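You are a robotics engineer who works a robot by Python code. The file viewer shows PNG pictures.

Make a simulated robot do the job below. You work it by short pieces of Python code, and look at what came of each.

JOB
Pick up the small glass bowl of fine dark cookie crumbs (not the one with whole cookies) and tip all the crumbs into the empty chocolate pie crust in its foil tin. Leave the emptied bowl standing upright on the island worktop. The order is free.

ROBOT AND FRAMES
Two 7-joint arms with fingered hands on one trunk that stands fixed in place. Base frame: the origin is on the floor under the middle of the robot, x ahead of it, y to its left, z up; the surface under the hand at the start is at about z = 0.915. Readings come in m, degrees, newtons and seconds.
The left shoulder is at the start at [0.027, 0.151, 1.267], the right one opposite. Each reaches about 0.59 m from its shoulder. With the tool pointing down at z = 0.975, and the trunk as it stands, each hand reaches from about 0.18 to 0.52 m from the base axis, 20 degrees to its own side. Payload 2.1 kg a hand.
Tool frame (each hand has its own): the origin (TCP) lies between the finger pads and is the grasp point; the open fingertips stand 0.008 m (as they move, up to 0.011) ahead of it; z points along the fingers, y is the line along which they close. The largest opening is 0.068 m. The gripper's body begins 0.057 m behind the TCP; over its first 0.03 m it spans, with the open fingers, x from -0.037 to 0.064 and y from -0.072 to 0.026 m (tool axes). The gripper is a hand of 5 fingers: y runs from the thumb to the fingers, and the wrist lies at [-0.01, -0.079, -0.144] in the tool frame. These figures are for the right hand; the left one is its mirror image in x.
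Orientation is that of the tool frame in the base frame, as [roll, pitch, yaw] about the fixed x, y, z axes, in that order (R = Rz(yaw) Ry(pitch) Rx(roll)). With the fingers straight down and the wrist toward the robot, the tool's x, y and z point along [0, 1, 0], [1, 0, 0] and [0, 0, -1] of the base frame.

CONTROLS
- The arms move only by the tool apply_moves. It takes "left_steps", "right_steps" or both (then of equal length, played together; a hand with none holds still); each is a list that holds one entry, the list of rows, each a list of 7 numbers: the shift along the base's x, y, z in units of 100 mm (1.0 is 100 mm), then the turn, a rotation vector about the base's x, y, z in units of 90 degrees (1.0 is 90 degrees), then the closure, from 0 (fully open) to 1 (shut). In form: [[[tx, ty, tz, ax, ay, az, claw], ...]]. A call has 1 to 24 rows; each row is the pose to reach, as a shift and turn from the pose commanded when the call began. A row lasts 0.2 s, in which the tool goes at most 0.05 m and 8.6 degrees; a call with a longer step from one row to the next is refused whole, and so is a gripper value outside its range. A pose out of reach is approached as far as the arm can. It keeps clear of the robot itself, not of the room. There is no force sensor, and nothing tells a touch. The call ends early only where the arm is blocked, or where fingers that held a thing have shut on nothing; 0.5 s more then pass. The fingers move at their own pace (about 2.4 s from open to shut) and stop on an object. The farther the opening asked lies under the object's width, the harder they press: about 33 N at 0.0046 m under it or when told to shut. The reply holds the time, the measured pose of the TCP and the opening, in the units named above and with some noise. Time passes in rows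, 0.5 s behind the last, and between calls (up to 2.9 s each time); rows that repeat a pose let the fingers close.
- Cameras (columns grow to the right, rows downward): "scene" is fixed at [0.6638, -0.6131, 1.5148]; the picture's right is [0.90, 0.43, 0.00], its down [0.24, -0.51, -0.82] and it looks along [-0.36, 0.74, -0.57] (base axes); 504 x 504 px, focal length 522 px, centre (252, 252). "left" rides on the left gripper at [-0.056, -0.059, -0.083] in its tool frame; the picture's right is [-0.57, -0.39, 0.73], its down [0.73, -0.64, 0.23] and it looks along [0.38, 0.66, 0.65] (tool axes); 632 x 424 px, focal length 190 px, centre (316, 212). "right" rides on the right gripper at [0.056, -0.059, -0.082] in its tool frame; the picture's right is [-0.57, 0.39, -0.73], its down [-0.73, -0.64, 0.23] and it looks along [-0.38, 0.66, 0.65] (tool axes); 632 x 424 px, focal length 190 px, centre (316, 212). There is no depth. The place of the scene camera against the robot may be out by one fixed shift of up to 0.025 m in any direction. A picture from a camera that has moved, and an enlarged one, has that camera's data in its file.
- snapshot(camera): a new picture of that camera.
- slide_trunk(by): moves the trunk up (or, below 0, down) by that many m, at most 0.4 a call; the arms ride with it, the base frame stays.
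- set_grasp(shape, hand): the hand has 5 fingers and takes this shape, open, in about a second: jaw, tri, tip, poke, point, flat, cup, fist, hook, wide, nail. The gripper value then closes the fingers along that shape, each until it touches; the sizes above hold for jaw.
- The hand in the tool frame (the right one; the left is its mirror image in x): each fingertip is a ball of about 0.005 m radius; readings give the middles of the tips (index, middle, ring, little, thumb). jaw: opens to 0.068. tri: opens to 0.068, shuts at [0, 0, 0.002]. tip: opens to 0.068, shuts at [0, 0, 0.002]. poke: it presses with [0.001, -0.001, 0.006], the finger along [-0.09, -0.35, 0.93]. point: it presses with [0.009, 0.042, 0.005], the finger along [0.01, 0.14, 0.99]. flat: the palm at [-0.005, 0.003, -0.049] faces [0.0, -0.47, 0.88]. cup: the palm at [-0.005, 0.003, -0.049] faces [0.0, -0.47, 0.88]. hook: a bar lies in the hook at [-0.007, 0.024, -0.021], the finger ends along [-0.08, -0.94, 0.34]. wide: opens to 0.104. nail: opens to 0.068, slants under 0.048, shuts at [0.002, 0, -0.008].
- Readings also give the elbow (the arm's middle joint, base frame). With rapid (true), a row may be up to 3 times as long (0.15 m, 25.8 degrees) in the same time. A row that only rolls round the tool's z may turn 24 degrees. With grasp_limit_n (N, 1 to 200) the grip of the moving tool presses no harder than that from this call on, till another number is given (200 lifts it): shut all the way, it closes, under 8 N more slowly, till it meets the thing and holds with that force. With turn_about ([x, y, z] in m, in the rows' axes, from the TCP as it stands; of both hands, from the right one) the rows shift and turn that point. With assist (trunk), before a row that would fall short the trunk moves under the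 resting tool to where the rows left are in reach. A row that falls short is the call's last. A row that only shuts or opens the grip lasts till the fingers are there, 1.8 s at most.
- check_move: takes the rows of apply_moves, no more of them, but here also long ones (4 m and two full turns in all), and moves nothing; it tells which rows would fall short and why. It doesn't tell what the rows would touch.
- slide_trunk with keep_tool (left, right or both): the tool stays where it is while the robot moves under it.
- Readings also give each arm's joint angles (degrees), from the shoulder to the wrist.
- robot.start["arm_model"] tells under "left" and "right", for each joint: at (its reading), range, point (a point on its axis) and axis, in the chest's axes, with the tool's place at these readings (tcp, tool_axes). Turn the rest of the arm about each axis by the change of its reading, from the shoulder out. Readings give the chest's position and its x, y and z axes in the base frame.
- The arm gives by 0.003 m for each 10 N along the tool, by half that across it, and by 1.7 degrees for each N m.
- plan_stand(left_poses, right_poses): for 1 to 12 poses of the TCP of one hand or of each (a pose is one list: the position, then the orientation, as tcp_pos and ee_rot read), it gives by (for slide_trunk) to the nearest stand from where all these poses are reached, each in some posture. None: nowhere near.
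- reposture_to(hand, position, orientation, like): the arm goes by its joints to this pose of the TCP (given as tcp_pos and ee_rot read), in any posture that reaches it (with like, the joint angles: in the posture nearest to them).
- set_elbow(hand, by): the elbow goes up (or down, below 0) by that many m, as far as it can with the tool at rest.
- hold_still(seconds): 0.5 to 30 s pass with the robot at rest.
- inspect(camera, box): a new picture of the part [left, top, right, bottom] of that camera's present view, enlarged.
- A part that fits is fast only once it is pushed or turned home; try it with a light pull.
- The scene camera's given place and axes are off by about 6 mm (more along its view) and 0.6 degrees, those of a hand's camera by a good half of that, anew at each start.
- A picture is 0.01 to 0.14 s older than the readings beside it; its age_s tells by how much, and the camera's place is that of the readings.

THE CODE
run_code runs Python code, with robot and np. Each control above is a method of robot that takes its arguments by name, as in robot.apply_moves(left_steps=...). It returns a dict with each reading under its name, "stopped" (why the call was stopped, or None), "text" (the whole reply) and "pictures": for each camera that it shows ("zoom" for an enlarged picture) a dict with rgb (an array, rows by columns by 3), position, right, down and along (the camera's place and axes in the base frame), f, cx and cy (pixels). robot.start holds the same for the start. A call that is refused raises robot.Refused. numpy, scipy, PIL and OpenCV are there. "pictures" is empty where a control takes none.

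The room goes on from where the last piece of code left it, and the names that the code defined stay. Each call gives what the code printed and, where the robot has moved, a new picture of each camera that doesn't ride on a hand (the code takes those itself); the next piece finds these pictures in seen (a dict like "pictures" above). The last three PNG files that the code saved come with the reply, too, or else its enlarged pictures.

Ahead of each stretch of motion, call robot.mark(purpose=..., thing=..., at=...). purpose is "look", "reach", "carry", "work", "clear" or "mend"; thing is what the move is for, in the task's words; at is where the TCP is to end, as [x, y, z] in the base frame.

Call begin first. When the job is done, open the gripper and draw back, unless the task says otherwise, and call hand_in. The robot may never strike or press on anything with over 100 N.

Request:
begin()

```text
The code runs in /workdir/runs/start0.
time: 0.0
left_tcp_pos: [0.3783, 0.1725, 1.3155]
left_ee_rot: [-180.0, 0.0, 90.1]
left_grip_width: 0.0676
left_shape: jaw
left_fingertips: [[-0.0039, 0.0384, 0.0025], [0.0062, 0.039, 0.0029], [0.0181, 0.0393, -0.0004], [0.0283, 0.0377, -0.0121], [-0.0002, -0.0384, 0.0007]]
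left_joint angles: [98.2, 39.6, -44.0, 91.1, 64.9, -113.5, 36.7]
left_elbow: [0.202, 0.2759, 1.3046]
right_tcp_pos: [0.3948, -0.1268, 1.2146]
right_ee_rot: [-180.0, -0.1, 90.1]
right_grip_width: 0.0678
right_shape: jaw
right_fingertips: [[0.0041, 0.0379, 0.0023], [-0.0074, 0.039, 0.0035], [-0.0177, 0.0396, -0.0009], [-0.0277, 0.0366, -0.0115], [0.0001, -0.0383, 0.0008]]
right_joint angles: [79.4, 37.7, -47.7, 103.9, 54.7, -103.6, 47.4]
right_elbow: [0.2134, -0.2694, 1.2455]
trunk travel left (down, up): [-0.506, 0.397]
chest position: [0.014, 0.0009, 1.2662]
chest axes: [[0.9994, 0.0004, -0.0356], [-0.0004, 1.0, -0.0002], [0.0356, 0.0002, 0.9994]]
at 0 s; pictures: scene
```

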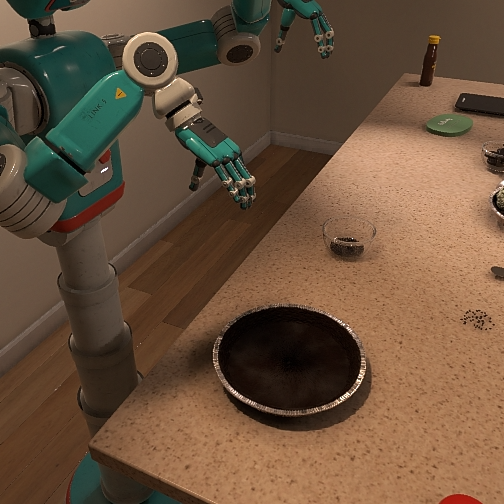

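```python
print(robot.start.keys())
print(robot.start['text'])
print(robot.start['arm_model'])
from PIL import Image
p=robot.start['pictures']['scene']
print({k:v for k,v in p.items() if k!='rgb'})
z=robot.inspect(camera='scene',box=[306,195,390,279])
zb=z['pictures']['zoom']
print({k:v for k,v in zb.items() if k!='rgb'}, zb['rgb'].shape)
Image.fromarray(zb['rgb']).save('zb.png')
sl=robot.snapshot(camera='left')['pictures']['left']
sr=robot.snapshot(camera='right')['pictures']['right']
Image.fromarray(sl['rgb']).resize((1264,848),Image.LANCZOS).save('l.png')
Image.fromarray(sr['rgb']).resize((1264,848),Image.LANCZOS).save('r.png')
for s in (sl,sr): print({k:v for k,v in s.items() if k!='rgb'})
```

```text
dict_keys(['stopped', 'text', 'time', 'left_tcp_pos', 'left_ee_rot', 'left_grip_width', 'left_shape', 'left_fingertips', 'left_joint angles', 'left_elbow', 'right_tcp_pos', 'right_ee_rot', 'right_grip_width', 'right_shape', 'right_fingertips', 'right_joint angles', 'right_elbow', 'trunk travel left (down, up)', 'chest position', 'chest axes', 'pictures', 'arm_model'])
time: 0.0
left_tcp_pos: [0.3783, 0.1725, 1.3155]
left_ee_rot: [-180.0, 0.0, 90.1]
left_grip_width: 0.0676
left_shape: jaw
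left_fingertips: [[-0.0039, 0.0384, 0.0025], [0.0062, 0.039, 0.0029], [0.0181, 0.0393, -0.0004], [0.0283, 0.0377, -0.0121], [-0.0002, -0.0384, 0.0007]]
left_joint angles: [98.2, 39.6, -44.0, 91.1, 64.9, -113.5, 36.7]
left_elbow: [0.202, 0.2759, 1.3046]
right_tcp_pos: [0.3948, -0.1268, 1.2146]
right_ee_rot: [-180.0, -0.1, 90.1]
right_grip_width: 0.0678
right_shape: jaw
right_fingertips: [[0.0041, 0.0379, 0.0023], [-0.0074, 0.039, 0.0035], [-0.0177, 0.0396, -0.0009], [-0.0277, 0.0366, -0.0115], [0.0001, -0.0383, 0.0008]]
right_joint angles: [79.4, 37.7, -47.7, 103.9, 54.7, -103.6, 47.4]
right_elbow: [0.2134, -0.2694, 1.2455]
trunk travel left (down, up): [-0.506, 0.397]
chest position: [0.014, 0.0009, 1.2662]
chest axes: [[0.9994, 0.0004, -0.0356], [-0.0004, 1.0, -0.0002], [0.0356, 0.0002, 0.9994]]
{'left': {'at': [98.2, 39.58, -44.01, 91.06, 64.92, -113.47, 36.66], 'range': [[-66.0, 170.0], [-23.0, 147.0], [-147.0, 147.0], [2.0, 144.0], [-164.0, 164.0], [-115.0, 115.0], [-172.0, 172.0]], 'point': [[0.0143, 0.0915, 0.0001], [0.0143, 0.1506, 0.0002], [0.0643, 0.1924, 0.0076], [0.1892, 0.2762, 0.0446], [0.2292, 0.2568, 0.0978], [0.2728, 0.1817, 0.2039], [0.3077, 0.1818, 0.1614]], 'axis': [[0.0, -1.0, -0.0002], [-0.147, -0.0002, 0.9891], [-0.7624, -0.6371, -0.1135], [0.5554, -0.5542, -0.62], [-0.318, 0.5474, -0.7741], [-0.4605, -0.8029, -0.3786], [-0.6336, -0.0014, 0.7737]], 'slides': [False, False, False, False, False, False, False], 'tcp': [0.3578, 0.172, 0.0634], 'tool_axes': [[-0.0018, 1.0, 0.0004], [0.9992, 0.0017, 0.0404], [0.0404, 0.0005, -0.9992]]}, 'right': {'at': [79.45, 37.66, -47.75, 103.94, 54.67, -103.56, 47.35], 'range': [[-66.0, 170.0], [-23.0, 147.0], [-147.0, 147.0], [2.0, 144.0], [-164.0, 164.0], [-115.0, 115.0], [-172.0, 172.0]], 'point': [[0.0143, -0.0919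, 0.0001], [0.0143, -0.1511, 0.0001], [0.0654, -0.1911, -0.0092], [0.1988, -0.2696, -0.0161], [0.2447, -0.2349, 0.0225], [0.2941, -0.1368, 0.1045], [0.3289, -0.1368, 0.0619]], 'axis': [[0.0, -1.0, -0.0002], [-0.1788, 0.0002, -0.9839], [0.7789, -0.6109, -0.1416], [-0.2719, -0.5325, 0.8016], [0.3608, 0.7158, 0.5978], [0.5706, -0.6765, 0.4656], [0.6325, 0.0005, -0.7746]], 'slides': [False, False, False, False, False, False, False], 'tcp': [0.3789, -0.1269, -0.0362], 'tool_axes': [[-0.0014, 1.0, -0.0005], [0.9992, 0.0014, 0.039], [0.039, -0.0005, -0.9992]]}}
{'position': array([ 0.6638, -0.6131,  1.5148]), 'right': array([0.9014, 0.433 , 0.    ]), 'down': array([ 0.245 , -0.5102, -0.8244]), 'along': array([-0.357 ,  0.7431, -0.566 ]), 'f': 522.3, 'cx': 252.0, 'cy': 252.0, 'age_s': 0.035}
{'position': array([ 0.6638, -0.6131,  1.5148]), 'right': array([0.9014, 0.433 , 0.    ]), 'down': array([ 0.245 , -0.5102, -0.8244]), 'along': array([-0.357 ,  0.7431, -0.566 ]), 'f': 3134.0, 'cx': -324.0, 'cy': 342.0, 'age_s': 0.035} (504, 504, 3)
{'position': array([0.3204, 0.1178, 1.3978]), 'right': array([-0.3849, -0.5672, -0.7281]), 'down': array([-0.6417,  0.7315, -0.2307]), 'along': array([ 0.6634,  0.3784, -0.6455]), 'f': 190.5, 'cx': 316.0, 'cy': 212.0, 'age_s': 0.03}
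{'position': array([ 0.3361, -0.0703,  1.2982]), 'right': array([ 0.3892, -0.5651,  0.7274]), 'down': array([-0.6405, -0.7335, -0.2272]), 'along': array([ 0.662 , -0.3775, -0.6475]), 'f': 190.5, 'cx': 316.0, 'cy': 212.0, 'age_s': 0.037}
at 0 s; pictures: zb.png, l.png, r.png
```

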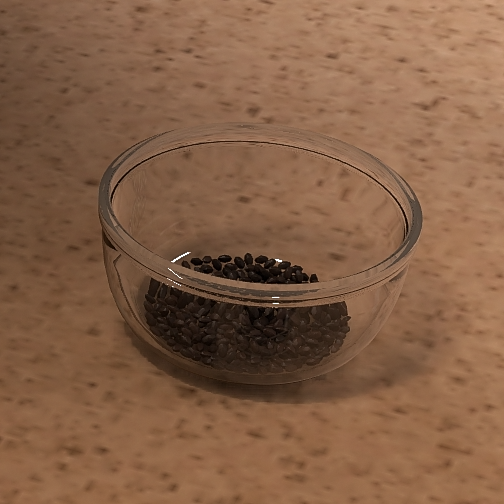

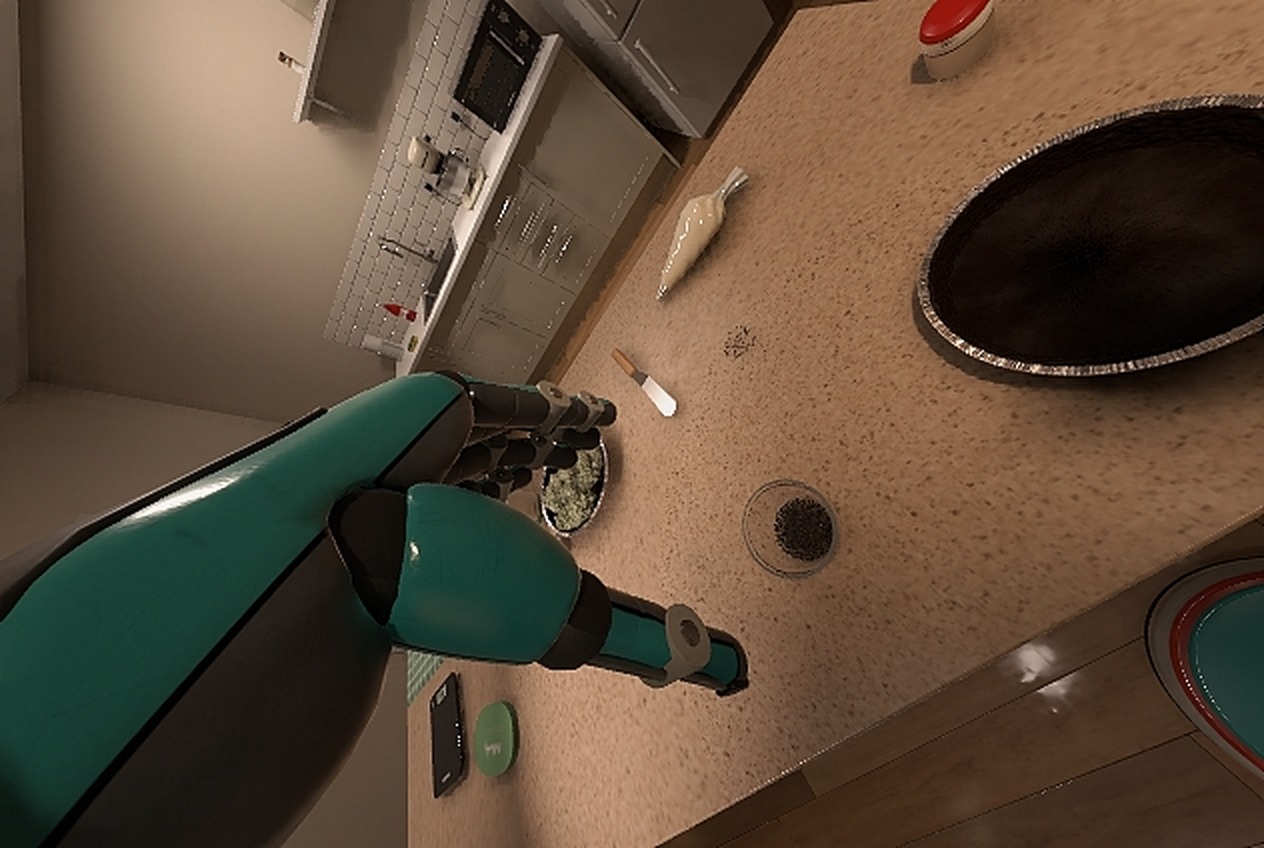

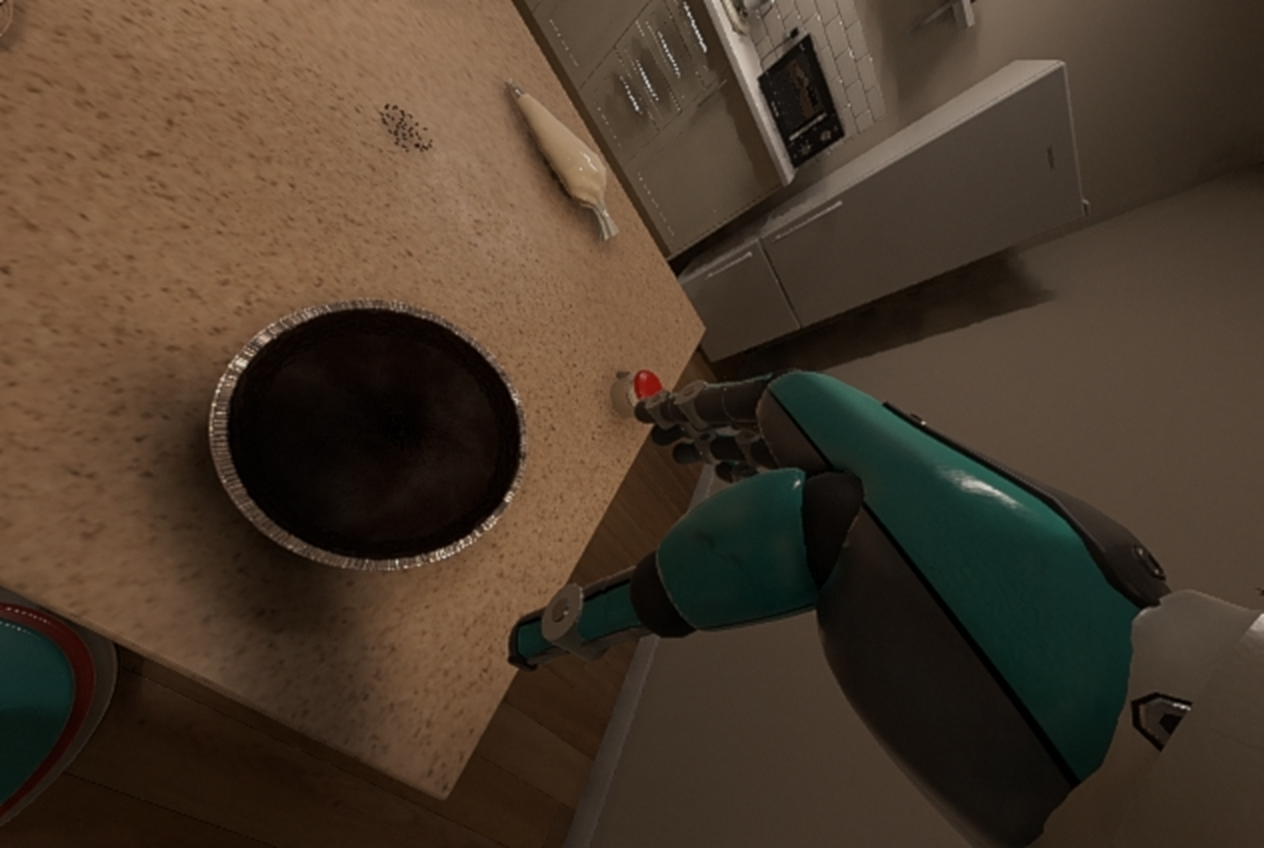

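```python
sc=robot.start['pictures']['scene']
def zoom(cam,box,name=None):
    z=robot.inspect(camera=cam,box=box)['pictures']['zoom']
    if name: Image.fromarray(z['rgb']).save(name)
    return z
zl=zoom('left',[342,228,448,300],'zl.png')
zp=zoom('scene',[200,270,380,450],'zp.png')
zo=zoom('scene',[420,120,504,230],'zo.png')
for s in (zl,zp): print({k:v for k,v in s.items() if k!='rgb'}, s['rgb'].shape)
def ray(c,u,v):
    d=c['along']+c['right']*(u-c['cx'])/c['f']+c['down']*(v-c['cy'])/c['f']
    return np.array(c['position']),d/np.linalg.norm(d)
def onz(c,u,v,z):
    o,d=ray(c,u,v); return o+d*(z-o[2])/d[2]
def proj(c,P):
    P=np.atleast_2d(P)-c['position']; w=P@c['along']
    return np.c_[c['cx']+c['f']*(P@c['right'])/w, c['cy']+c['f']*(P@c['down'])/w]
def tri(*obs):
    A=np.zeros((3,3));b=np.zeros(3);rs=[]
    for c,u,v in obs:
        o,d=ray(c,u,v);M=np.eye(3)-np.outer(d,d);A+=M;b+=M@o;rs.append((M,o))
    x=np.linalg.solve(A,b)
    return x,[round(float(np.linalg.norm(M@(x-o))),4) for M,o in rs]
print(tri((sc,477,320),(sl,738/2,342/2),(sr,405/2,128/2)))
print(tri((sc,89,446),(sr,444/2,798/2)))
print(tri((zb,261,207),(sl,790/2,528/2)))
```

```text
{'position': array([0.3204, 0.1178, 1.3978]), 'right': array([-0.3849, -0.5672, -0.7281]), 'down': array([-0.6417,  0.7315, -0.2307]), 'along': array([ 0.6634,  0.3784, -0.6455]), 'f': 1121.7, 'cx': -149.2, 'cy': -94.2, 'age_s': 0.03} (424, 632, 3)
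{'position': array([ 0.6638, -0.6131,  1.5148]), 'right': array([0.9014, 0.433 , 0.    ]), 'down': array([ 0.245 , -0.5102, -0.8244]), 'along': array([-0.357 ,  0.7431, -0.566 ]), 'f': 1462.6, 'cx': 145.6, 'cy': -50.4, 'age_s': 0.035} (504, 504, 3)
(array([0.72390392, 0.15159675, 0.92295562]), [0.0056, 0.0079, 0.0025])
(array([ 0.28693098, -0.32533724,  0.91485439]), [0.0004, 0.0004])
(array([0.45898638, 0.26308344, 0.96655739]), [0.0018, 0.0018])
at 0 s; pictures: zl.png, zp.png, zo.png
```

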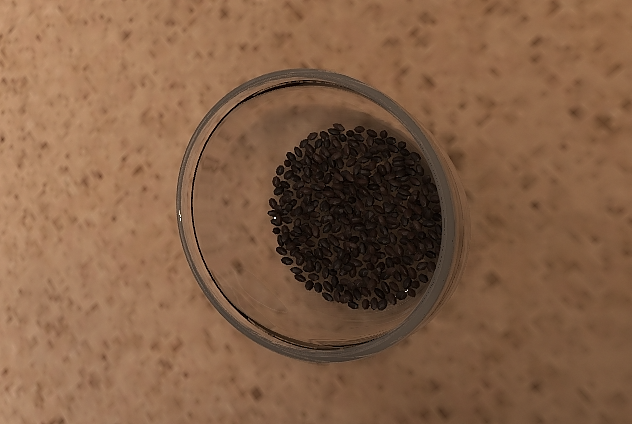

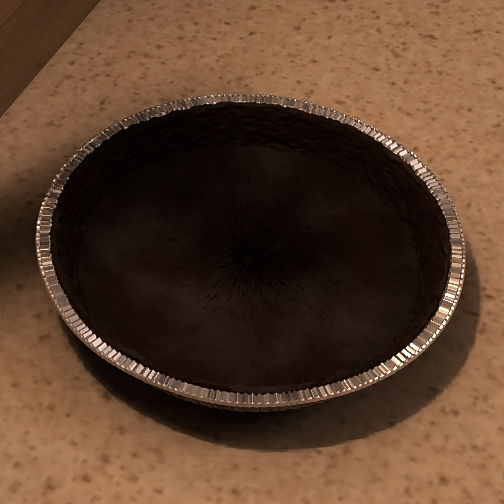

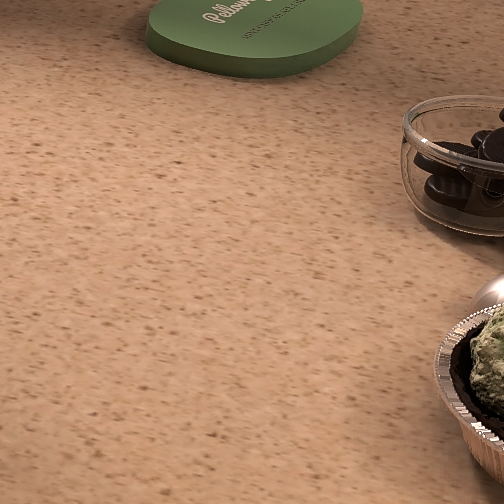

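```python
from scipy.optimize import least_squares
def fitc(c,pts,z):
    P=np.array([onz(c,u,v,z)[:2] for u,v in pts])
    r=least_squares(lambda x:np.linalg.norm(P-x[:2],axis=1)-x[2],[*P.mean(0),.05])
    return r.x.round(4),np.abs(r.fun).max().round(4)
bs=[(98,200),(110,167),(150,138),(200,125),(245,122),(300,128),(360,148),(405,180),(423,218),(410,254),(370,279),(320,290),(270,292),(200,282),(140,256),(108,228)]
bl=[(177,205),(186,155),(215,107),(255,78),(300,69),(350,77),(400,105),(438,152),(455,205),(452,260),(428,315),(385,350),(335,362),(280,353),(225,320),(189,265)]
for z in (.955,.96,.965,.97,.975):
    print(z,fitc(zb,bs,z),fitc(zl,bl,z))
ps=[(36,240),(52,180),(100,132),(170,102),(240,94),(310,103),(380,132),(440,185),(465,255),(450,320),(400,368),(330,397),(250,406),(170,395),(100,358),(52,300)]
pr=[(208,425),(225,367),(280,318),(360,299),(430,312),(490,354),(522,410),(523,470),(490,530),(430,564),(370,571),(300,557),(240,512),(215,465)]
pr=[(u/2,v/2) for u,v in pr]
pl=[(919,290),(935,235),(980,185),(1050,140),(1130,110),(1230,94),(940,335),(1000,366),(1080,376),(1160,368),(1240,338)]
pl=[(u/2,v/2) for u,v in pl]
for z in (.935,.94,.945,.95,.955):
    print(z,fitc(zp,ps,z),fitc(sr,pr,z),fitc(sl,pl,z))
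# table edge
for c,pts in ((sc,[(89,446),(406,74)]),(sl,[(660/2,846/2),(1260/2,510/2)]),(sr,[(0,586/2),(444/2,798/2)])):
    print([onz(c,u,v,.915).round(3) for u,v in pts])
print('other', onz(sc,495,205,.93), onz(sc,497,160,.93),onz(sc,450,128,.92))
```

```text
0.955 (array([0.4526, 0.2812, 0.0543]), np.float64(0.0008)) (array([0.4678, 0.2715, 0.0559]), np.float64(0.0006))
0.96 (array([0.4544, 0.2732, 0.0538]), np.float64(0.0008)) (array([0.4662, 0.2698, 0.0553]), np.float64(0.0006))
0.965 (array([0.4563, 0.2652, 0.0533]), np.float64(0.0008)) (array([0.4645, 0.268 , 0.0546]), np.float64(0.0006))
0.97 (array([0.4582, 0.2572, 0.0528]), np.float64(0.0008)) (array([0.4628, 0.2663, 0.054 ]), np.float64(0.0005))
0.975 (array([0.4601, 0.2492, 0.0523]), np.float64(0.0008)) (array([0.4612, 0.2645, 0.0534]), np.float64(0.0005))
0.935 (array([ 0.4668, -0.0732,  0.1165]), np.float64(0.0014)) (array([ 0.4805, -0.0884,  0.1191]), np.float64(0.0015)) (array([ 0.4863, -0.0965,  0.1201]), np.float64(0.0019))
0.94 (array([ 0.4685, -0.0779,  0.1155]), np.float64(0.0014)) (array([ 0.4785, -0.0882,  0.1175]), np.float64(0.0015)) (array([ 0.4845, -0.0942,  0.1188]), np.float64(0.0018))
0.945 (array([ 0.4702, -0.0825,  0.1144]), np.float64(0.0014)) (array([ 0.4765, -0.0879,  0.1158]), np.float64(0.0015)) (array([ 0.4827, -0.0919,  0.1175]), np.float64(0.0018))
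0.95 (array([ 0.4719, -0.0872,  0.1134]), np.float64(0.0014)) (array([ 0.4745, -0.0877,  0.1142]), np.float64(0.0014)) (array([ 0.4809, -0.0896,  0.1162]), np.float64(0.0018))
0.955 (array([ 0.4736, -0.0919,  0.1124]), np.float64(0.0014)) (array([ 0.4725, -0.0874,  0.1125]), np.float64(0.0014)) (array([ 0.4791, -0.0873,  0.1149]), np.float64(0.0018))
[array([ 0.287, -0.325,  0.915]), array([0.296, 1.585, 0.915])]
[array([0.282, 0.698, 0.915]), array([0.291, 0.018, 0.915])]
[array([ 0.286, -0.022,  0.915]), array([ 0.287, -0.325,  0.915])]
other [0.7117544  0.56462637 0.93      ] [0.69530986 0.82682011 0.93      ] [0.54580984 1.03884008 0.92      ]
at 0 s; pictures: none, as the robot has not moved
```

```python
import cv2
from scipy.spatial.transform import Rotation as Rot
im=cv2.resize(zb['rgb'],(1260,1260),interpolation=cv2.INTER_CUBIC)
im=np.clip((im.astype(float)/255)**0.7*290-20,0,255).astype(np.uint8)
Image.fromarray(im[250:1050,200:1120]).save('b0.png')
im2=im.copy()
C=np.array([0.4567,0.2636])
th=np.linspace(0,2*np.pi,120)
for z,r in [(.966,.0532),(.958,.0505),(.946,.0483),(.936,.045),(.926,.0385),(.92,.032),(.916,.024)]:
    q=proj(zb,np.c_[C[0]+r*np.cos(th),C[1]+r*np.sin(th),np.full_like(th,z)])*2.5
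    cv2.polylines(im2,[q.astype(np.int32)],True,(0,255,0),1,cv2.LINE_AA)
Image.fromarray(im2[250:1050,200:1120]).save('b1.png')
zh=zoom('scene',[140,70,280,215],'zh.png')
```

```text
at 0 s; pictures: b0.png, b1.png, zh.png
```

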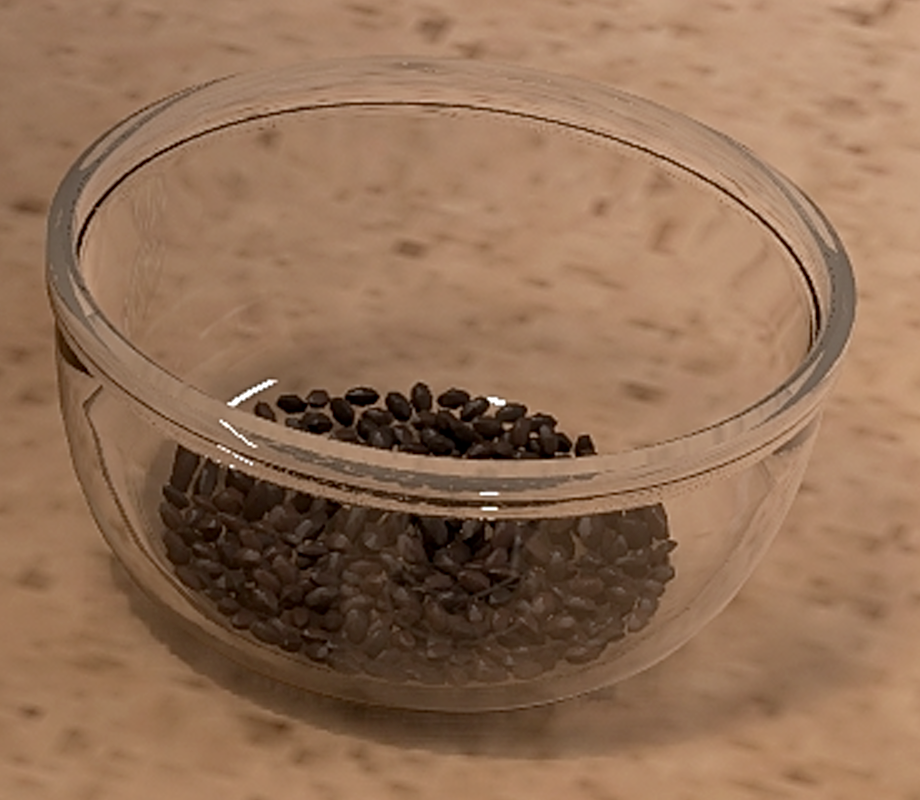

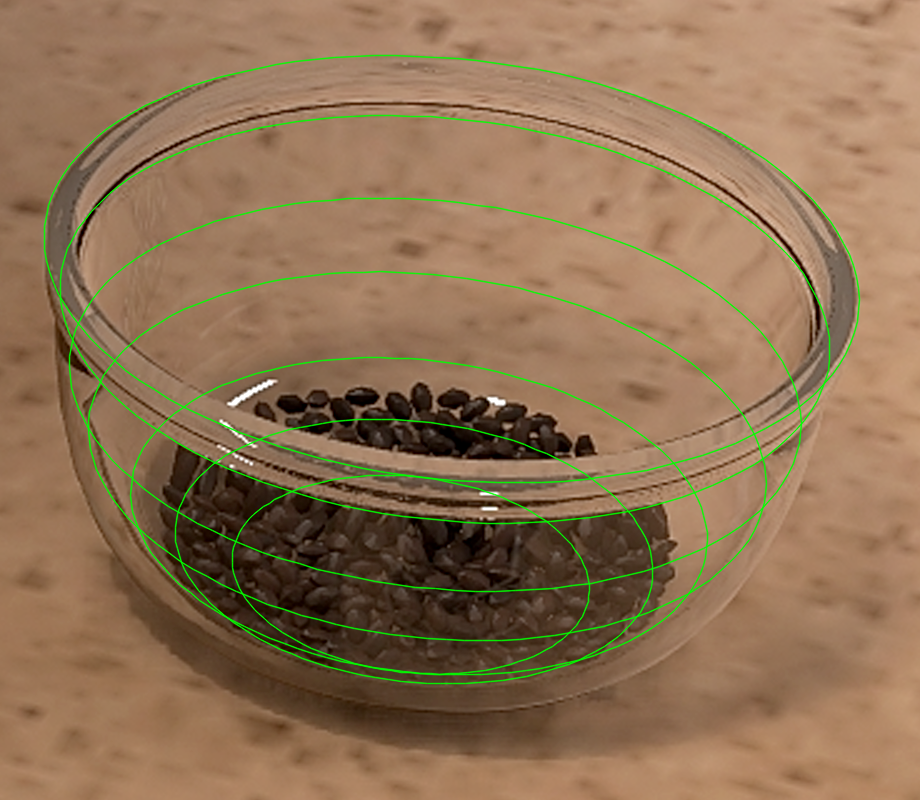

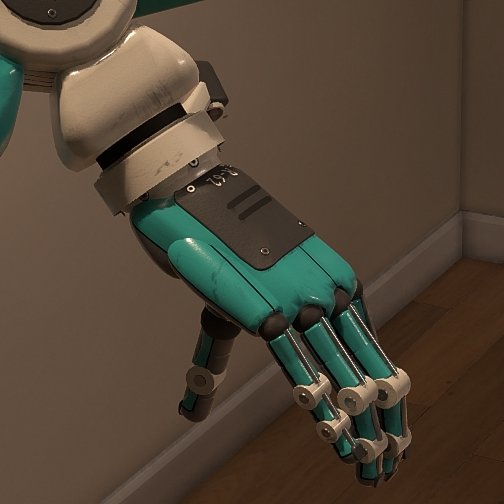

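```python
sil=np.array([(56,340),(60,400),(72,470),(95,535),(130,590),(180,635),(250,675),(330,700),(440,711),(550,699),(630,670),(700,625),(755,565),(795,495),(820,420)],float)
sil=(sil+[200,250])/2.5
from scipy.interpolate import splprep,splev
tck,_=splprep(sil.T,s=1); S=np.array(splev(np.linspace(0,1,300),tck)).T
for z in np.arange(.958,.912,-.004):
    P=np.array([onz(zb,u,v,z)[:2] for u,v in S]); d=np.linalg.norm(P-C,axis=1)
    print(round(z,3),d[:150].min().round(4),d[150:].min().round(4))

AM=robot.start['arm_model']
chest_p=np.array(robot.start['chest position']); chest_R=np.array(robot.start['chest axes']).T
def fk(hand,q,cp=None,cR=None):
    cp=chest_p if cp is None else cp; cR=chest_R if cR is None else cR
    m=AM[hand]; R=np.eye(3); t=np.zeros(3); pts=[]
    for i in range(7):
        p=np.array(m['point'][i]); a=np.array(m['axis'][i]); a=a/np.linalg.norm(a)
        pts.append(cR@(R@p+t)+cp)
        Ri=Rot.from_rotvec(a*np.radians(q[i]-m['at'][i])).as_matrix()
        t=R@(p-Ri@p)+t; R=R@Ri
    return cR@(R@np.array(m['tcp'])+t)+cp, cR@R@np.array(m['tool_axes']).T, np.array(pts)
p,R,pts=fk('left',robot.start['left_joint angles']); print(p,R.round(3),pts.round(3))
p,R,pts=fk('right',robot.start['right_joint angles']); print(p,R.round(3),pts.round(3))
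print(robot.check_move(left_steps=[[[0.3,0.9,-3.0,0,0,0,0.5]]])['text'])
```

```text
0.958 0.0526 0.0522
0.954 0.0511 0.0509
0.95 0.0504 0.0504
0.946 0.05 0.05
0.942 0.0494 0.0493
0.938 0.0487 0.0483
0.934 0.0477 0.0469
0.93 0.0464 0.0451
0.926 0.0446 0.0428
0.922 0.0418 0.0395
0.918 0.036 0.0351
0.914 0.0302 0.0299
[0.37368635 0.17317196 1.31683356] [[-0.003  1.     0.005]
 [ 1.     0.003  0.   ]
 [ 0.     0.005 -1.   ]] [[0.028 0.092 1.266]
 [0.028 0.152 1.266]
 [0.078 0.193 1.271]
 [0.205 0.277 1.304]
 [0.246 0.258 1.356]
 [0.294 0.183 1.46 ]
 [0.327 0.183 1.417]]
[ 0.39139403 -0.1262381   1.21634088] [[ 0.     1.     0.002]
 [ 1.    -0.     0.   ]
 [ 0.     0.002 -1.   ]] [[ 0.028 -0.091  1.266]
 [ 0.028 -0.15   1.266]
 [ 0.079 -0.19   1.255]
 [ 0.212 -0.269  1.243]
 [ 0.259 -0.234  1.28 ]
 [ 0.312 -0.136  1.36 ]
 [ 0.345 -0.136  1.316]]
every row is in reach
left fingertips at the last pose, as now bent (base frame): [[0.445, 0.258, 1.014], [0.446, 0.269, 1.013], [0.446, 0.28, 1.016], [0.444, 0.29, 1.028], [0.368, 0.262, 1.015]]
at 0 s; pictures: scene
```

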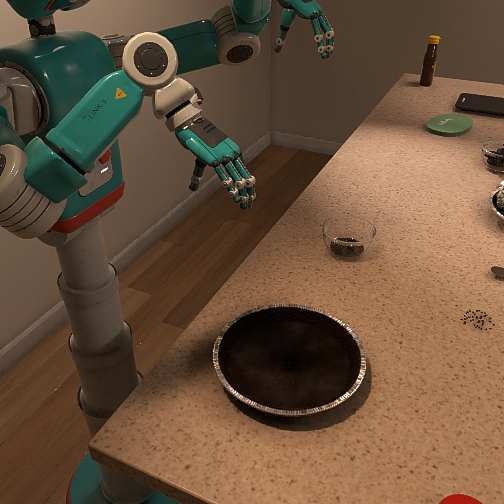

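```python
BC=np.array([0.461,0.266,0.915]); H=0.051; RR=0.0535
TIN=np.array([0.475,-0.088,0.951])
def er(a): a=np.radians(a); return np.array([np.cos(a),np.sin(a),0.])
Z=np.array([0,0,1.])
def grasp(al,be=8,depth=.017,r=.0485,BC=BC):
    b=np.radians(be); z=-np.sin(b)*er(al)-np.cos(b)*Z; y=-np.cos(b)*er(al)+np.sin(b)*Z
    return BC+r*er(al)+(H-depth)*Z, np.c_[np.cross(y,z),y,z]
prof=[(0.0,0.0),(.028,0),(.036,.003),(.041,.007),(.046,.015),(.0485,.023),(.05,.031),(.051,.042),(.0535,.047),(.0535,.051)]
bowlpts=np.array([[r*np.cos(a),r*np.sin(a),z] for r,z in prof for a in np.linspace(0,2*np.pi,36,endpoint=False)])
def bowlpose(psi,h,th,lipxy,low):
    Rb=(Rot.from_rotvec(np.cross(Z,er(h))*np.radians(th))*Rot.from_euler('z',h-psi,degrees=True)).as_matrix()
    lip=Rb@(RR*er(psi)+H*Z)
    o=np.array([lipxy[0]-lip[0],lipxy[1]-lip[1],low-(bowlpts@Rb.T)[:,2].min()])
    return o,Rb
lim=np.array(AM['left']['range'])
def ik(p,R,q0,w=0.0002):
    def f(q):
        pp,RRr,_=fk('left',q)
        return np.r_[(pp-p)*10,Rot.from_matrix(RRr@R.T).as_rotvec(),(q-q0)*w]
    r=least_squares(f,np.clip(q0,lim[:,0]+1,lim[:,1]-1),bounds=(lim[:,0],lim[:,1]),x_scale=50)
    return r.x,np.linalg.norm(r.fun[:6])
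WR=np.array([0.01,-0.079,-0.144]); CAM=np.array([-0.056,-0.059,-0.083]); SH=np.array([0.028,0.152,1.266])
box=np.array([[x,y,z] for x in(-.016,.038) for y in(-.044,.035) for z in(-.085,.007)])
for dl in (105,120,135,150):
  for h in (80,100,120):
    al=210; psi=al-dl; gp,gR=grasp(al); out=[]
    for th in (40,70,100,130):
        o,Rb=bowlpose(psi,h,th,(TIN-0.015*er(h))[:2],0.972)
        p=o+Rb@(gp-BC); R=Rb@gR; w=p+R@WR
        out.append(f"{th}: w{w.round(2)} d{np.linalg.norm(w-SH):.3f} lo{(p+box@R.T)[:,2].min():.3f}")
    print(dl,h,' | '.join(out))
```

```text
105 80 40: w[ 0.33 -0.07  1.14] d0.396 lo0.996 | 70: w[0.34 0.   1.09] d0.391 lo0.989 | 100: w[0.35 0.05 1.03] d0.413 lo0.982 | 130: w[0.35 0.06 0.96] d0.456 lo0.943
105 100 40: w[ 0.33 -0.12  1.14] d0.427 lo0.996 | 70: w[ 0.32 -0.05  1.09] d0.396 lo0.989 | 100: w[ 0.31 -0.    1.03] d0.400 lo0.982 | 130: w[0.31 0.01 0.96] d0.440 lo0.943
105 120 40: w[ 0.35 -0.16  1.14] d0.470 lo0.996 | 70: w[ 0.32 -0.1   1.09] d0.424 lo0.989 | 100: w[ 0.29 -0.06  1.03] d0.414 lo0.982 | 130: w[ 0.29 -0.05  0.96] d0.449 lo0.943
120 80 40: w[ 0.34 -0.1   1.16] d0.412 lo1.000 | 70: w[ 0.35 -0.01  1.13] d0.391 lo0.996 | 100: w[0.37 0.05 1.07] d0.404 lo0.992 | 130: w[0.37 0.08 0.99] d0.446 lo0.951
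120 100 40: w[ 0.35 -0.14  1.16] d0.449 lo1.000 | 70: w[ 0.34 -0.06  1.13] d0.398 lo0.996 | 100: w[0.32 0.01 1.07] d0.385 lo0.992 | 130: w[0.32 0.04 0.99] d0.418 lo0.951
120 120 40: w[ 0.38 -0.18  1.16] d0.494 lo1.000 | 70: w[ 0.33 -0.11  1.13] d0.426 lo0.996 | 100: w[ 0.3  -0.05  1.07] d0.394 lo0.992 | 130: w[ 0.29 -0.03  0.99] d0.418 lo0.951
135 80 40: w[ 0.36 -0.12  1.18] d0.437 lo1.006 | 70: w[ 0.37 -0.03  1.16] d0.404 lo1.004 | 100: w[0.39 0.05 1.1 ] d0.408 lo1.003 | 130: w[0.4  0.1  1.01] d0.449 lo0.960
135 100 40: w[ 0.38 -0.16  1.18] d0.476 lo1.006 | 70: w[ 0.36 -0.07  1.16] d0.411 lo1.004 | 100: w[0.34 0.01 1.1 ] d0.383 lo1.003 | 130: w[0.34 0.06 1.01] d0.409 lo0.960
135 120 40: w[ 0.41 -0.19  1.18] d0.519 lo1.006 | 70: w[ 0.36 -0.11  1.16] d0.434 lo1.004 | 100: w[ 0.32 -0.04  1.1 ] d0.383 lo1.003 | 130: w[0.29 0.   1.01] d0.396 lo0.960
150 80 40: w[ 0.38 -0.15  1.2 ] d0.468 lo1.012 | 70: w[ 0.4  -0.04  1.18] d0.428 lo1.014 | 100: w[0.42 0.05 1.13] d0.425 lo1.015 | 130: w[0.43 0.11 1.03] d0.464 lo0.969
150 100 40: w[ 0.41 -0.18  1.2 ] d0.507 lo1.012 | 70: w[ 0.39 -0.07  1.18] d0.432 lo1.014 | 100: w[0.37 0.02 1.13] d0.393 lo1.015 | 130: w[0.36 0.08 1.03] d0.413 lo0.969
150 120 40: w[ 0.44 -0.19  1.2 ] d0.544 lo1.012 | 70: w[ 0.39 -0.1   1.18] d0.448 lo1.014 | 100: w[ 0.34 -0.02  1.13] d0.382 lo1.015 | 130: w[0.31 0.03 1.03] d0.386 lo0.969
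at 0 s; pictures: none, as the robot has not moved
```

```python
def eul(e): return Rot.from_euler('xyz',e,degrees=True).as_matrix()
AL=213; DL=130
def grasp2(BC,al=AL,be=9,depth=.021,r=.048,skew=6):
    p,_=grasp(al,be,depth,r,BC); _,R=grasp(al-skew,be,depth,r,BC)
    return p,R
gp,gR=grasp2(BC)
print(gp,gR.round(3),'centre in tool',gR.T@(BC+.03*Z-gp))
def pourpose(th):
    h=np.interp(th,[0,60,135],[83,88,116])
    lip=np.array([np.interp(th,[0,50,75,135],[.465,.465,.467,.472]),np.interp(th,[0,50,75,135],[.05,-.07,-.098,-.10])])
    low=np.interp(th,[0,50,100,135],[.98,.972,.972,.99])
    return bowlpose(AL-DL,h,th,lip,low)
p0=np.array(robot.start['left_tcp_pos']);R0=eul(robot.start['left_ee_rot'])
poses=[(gp-gR[:,2]*.06,gR),(gp,gR),(gp+.06*Z,gR)]
for th in (0,25,50,62,75,90,105,120,135):
    o,Rb=pourpose(th); poses.append((o+Rb@(gp-BC),Rb@gR))
q=np.array(robot.start['left_joint angles'])
for p,R in poses:
    q,e=ik(p,R,q); pts=fk('left',q)[2]; w=p+R@WR
    print(p.round(3),q.round(0),round(e,4),'el',pts[3].round(2),'w',w.round(3),round(np.linalg.norm(w-SH),3),'cam',(p+R@CAM).round(2),'lo',(p+box@R.T)[:,2].min().round(3))
def row(p,R,p0,R0,c): return [*((p-p0)*10),*(Rot.from_matrix(R@R0.T).as_rotvec()/(np.pi/2)),c]
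L=[[float(x) for x in row(p,R,p0,R0,.5)] for p,R in poses]
Rr=[[-0.6,-1.7,0,0,0,0,0]]*len(L)
print(robot.check_move(left_steps=[L],right_steps=[Rr])['text'])
print(robot.check_move(left_steps=[L])['text'])
```

```text
[0.42074381 0.23985733 0.945     ] [[-0.454  0.88   0.139]
 [ 0.891  0.448  0.071]
 [-0.     0.156 -0.988]] centre in tool [0.00501737 0.04714933 0.00746772]
[0.412 0.236 1.004] [ 46.  50. -60.  95.  18. -69.  76.] 0.0004 el [0.15 0.3  1.16] w [0.318 0.199 1.134] 0.322 cam [0.37 0.15 1.08] lo 0.99
[0.421 0.24  0.945] [ 43.  43. -62.  78.  11. -57.  79.] 0.0001 el [0.15 0.28 1.14] w [0.327 0.203 1.075] 0.358 cam [0.38 0.16 1.02] lo 0.931
[0.421 0.24  1.005] [ 48.  49. -60.  91.  19. -67.  74.] 0.0 el [0.15 0.3  1.16] w [0.327 0.203 1.135] 0.33 cam [0.38 0.16 1.08] lo 0.991
[ 0.418 -0.029  1.01 ] [ 58.  -7. -71.  61.   4. -89.  88.] 0.0003 el [0.21 0.1  1.15] w [ 0.324 -0.066  1.14 ] 0.389 cam [ 0.38 -0.11  1.08] lo 0.996
[ 0.421 -0.092  1.029] [ 57. -11. -61.  58.  11. -79.  96.] 0.0 el [0.21 0.09 1.16] w [ 0.333 -0.073  1.167] 0.392 cam [ 0.39 -0.14  1.13] lo 1.006
[ 0.425 -0.138  1.042] [ 54. -13. -52.  57.  16. -62. 102.] 0.0 el [0.2  0.08 1.15] w [ 0.339 -0.065  1.162] 0.394 cam [ 0.4  -0.14  1.15] lo 1.001
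[ 0.428 -0.141  1.047] [ 49. -10. -48.  61.  19. -54. 104.] 0.0 el [0.2  0.09 1.14] w [ 0.341 -0.047  1.15 ] 0.388 cam [ 0.4  -0.12  1.16] lo 1.001
[ 0.433 -0.142  1.05 ] [ 44.  -9. -44.  63.  18. -44. 109.] 0.0 el [0.18 0.1  1.12] w [ 0.337 -0.035  1.13 ] 0.386 cam [ 0.4  -0.1   1.15] lo 1.0
[ 0.435 -0.125  1.056] [ 35.  -7. -39.  68.  18. -32. 113.] 0.0001 el [0.16 0.11 1.1 ] w [ 0.327 -0.011  1.104] 0.377 cam [ 0.4  -0.06  1.14] lo 1.005
[ 0.434 -0.107  1.061] [ 28.  -6. -35.  70.  20. -17. 115.] 0.0001 el [0.14 0.12 1.08] w [0.312 0.004 1.074] 0.374 cam [ 0.38 -0.02  1.13] lo 0.996
[ 0.428 -0.09   1.066] [ 23.  -6. -34.  67.  23.   1. 118.] 0.0001 el [0.13 0.11 1.07] w [0.297 0.007 1.042] 0.379 cam [ 0.36 -0.    1.1 ] lo 0.983
[ 0.419 -0.076  1.064] [ 23.  -9. -35.  56.  24.  25. 124.] 0.0002 el [0.12 0.1  1.07] w [ 0.284 -0.002  1.007] 0.396 cam [0.35 0.01 1.07] lo 0.971
every row is in reach
left fingertips at the last pose, as now bent (base frame): [[0.452, -0.07, 1.05], [0.451, -0.079, 1.043], [0.447, -0.086, 1.035], [0.437, -0.086, 1.023], [0.385, -0.081, 1.085]]
right fingertips at the last pose, as now bent (base frame): [[0.372, -0.293, 1.214], [0.373, -0.304, 1.213], [0.373, -0.315, 1.216], [0.371, -0.325, 1.228], [0.295, -0.297, 1.215]]
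every row is in reach
left fingertips at the last pose, as now bent (base frame): [[0.452, -0.07, 1.05], [0.451, -0.079, 1.043], [0.447, -0.086, 1.035], [0.437, -0.086, 1.023], [0.385, -0.081, 1.085]]
at 0 s; pictures: scene
```

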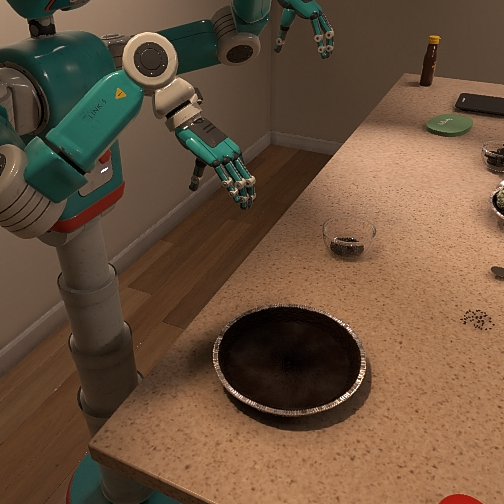

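```python
from scipy.spatial.transform import Slerp
def ss(t): t=np.clip(t,0,1); return t*t*(3-2*t)
def slerp(Ra,Rb,s): return Rot.from_rotvec(Rot.from_matrix(Rb@Ra.T).as_rotvec()*s).as_matrix()@Ra
cmd=[p0.copy(),R0.copy()]
def play(path,right=None,**kw):
    L=[[float(x) for x in row(p,R,cmd[0],cmd[1],c)] for p,R,c in path]
    a=dict(left_steps=[L]); 
    if right is not None: a['right_steps']=[right]
    r=robot.apply_moves(**a,**kw)
    cmd[0],cmd[1]=path[-1][0].copy(),path[-1][1].copy()
    print('stopped:',r['stopped']); print(r['text'])
    print('err',(np.array(r['left_tcp_pos'])-cmd[0]).round(4),np.degrees(Rot.from_matrix(eul(r['left_ee_rot'])@cmd[1].T).as_rotvec()).round(2))
    return r
pre=gp-gR[:,2]*.05
N=13
path=[]
for i in range(1,N+1):
    t=i/N; p=p0+(pre-p0)*np.array([ss(t*1.15),ss(t*1.15),ss(t)])
    path.append((p,slerp(R0,gR,ss(t*1.15)),0.5*t))
right=[[-0.6*float(ss(i/N)),-1.7*float(ss(i/N)),0,0,0,0,0] for i in range(1,N+1)]
robot.mark(purpose='reach',thing='small glass bowl of cookie crumbs',at=[float(x) for x in gp])
r=play(path,right)
c1=r['pictures']['left'] if 'left' in r['pictures'] else robot.snapshot(camera='left')['pictures']['left']
def show(c,name,circles=(),k=2):
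    im=cv2.resize(c['rgb'],None,fx=k,fy=k,interpolation=cv2.INTER_CUBIC)
    im=np.clip((im.astype(float)/255)**0.75*270,0,255).astype(np.uint8)
    for P in circles:
        for u,v in proj(c,P)*k: cv2.circle(im,(int(u),int(v)),1,(0,255,0),-1)
    Image.fromarray(im).save(name)
def ring(o,Rb=np.eye(3),r=RR,z=H,n=72):
    a=np.linspace(0,2*np.pi,n,endpoint=False); return o+np.c_[r*np.cos(a),r*np.sin(a),np.full(n,z)]@Rb.T
show(c1,'c1.png',[ring(BC)])
```

```text
stopped: None
time: 3.8
left_tcp_pos: [0.4125, 0.2375, 0.995]
left_ee_rot: [171.0, 0.0, 116.8]
left_grip_width: 0.0341
left_shape: jaw
left_fingertips: [[-0.0046, 0.0206, 0.0036], [0.0068, 0.0223, 0.0016], [0.0168, 0.0215, 0.0002], [0.0282, 0.0241, -0.0081], [0.0002, -0.0218, 0.0019]]
left_joint angles: [52.1, 52.4, -70.8, 94.2, 18.9, -65.7, 82.1]
left_elbow: [0.1509, 0.3089, 1.1759]
right_tcp_pos: [0.3334, -0.2966, 1.2165]
right_ee_rot: [-180.0, -0.1, 90.1]
right_grip_width: 0.0678
right_shape: jaw
right_fingertips: [[0.0041, 0.0379, 0.0023], [-0.0074, 0.039, 0.0035], [-0.0177, 0.0396, -0.0009], [-0.0277, 0.0366, -0.0115], [0.0001, -0.0383, 0.0008]]
right_joint angles: [60.6, 79.0, -29.2, 108.1, 78.1, -86.5, 23.1]
right_elbow: [0.0829, -0.3623, 1.258]
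left joints allow a turn about the tool's z of: [50.0, -90.0]
right joints allow a turn about the tool's z of: [140.0, -90.0]
trunk travel left (down, up): [-0.506, 0.397]
chest position: [0.0113, 0.0001, 1.2679]
chest axes: [[0.9994, 0.0, -0.0345], [0.0, 1.0, 0.0005], [0.0345, -0.0005, 0.9994]]
err [-0.0013  0.0012  0.0006] [ 0.  -0.  -0.2]
at 4 s; pictures: scene, c1.png
```

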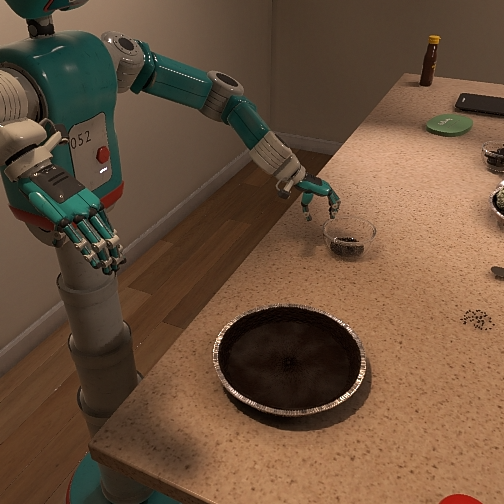

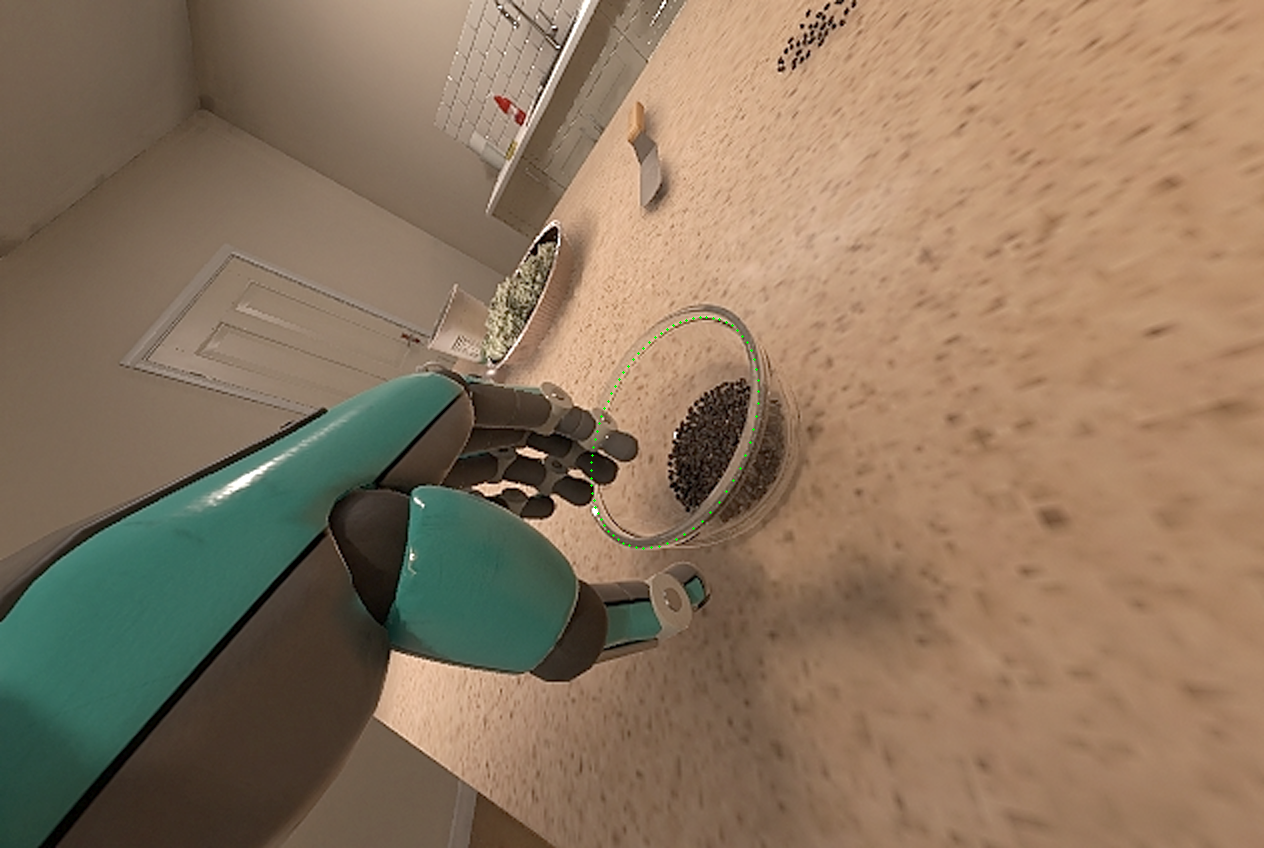

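```python
z1=zoom('left',[250,140,460,281]); show(z1,'z1.png',[ring(BC)])
def tips(r,hand='left'): return np.array(r[hand+'_tcp_pos'])+np.array(r[hand+'_fingertips'])@eul(r[hand+'_ee_rot']).T
z2=zoom('scene',[285,165,385,265]); show(z2,'z2.png',[ring(BC),tips(r)])
show(c1,'c1.png',[tips(r)])
```

```text
at 4 s; pictures: z1.png, z2.png, c1.png
```

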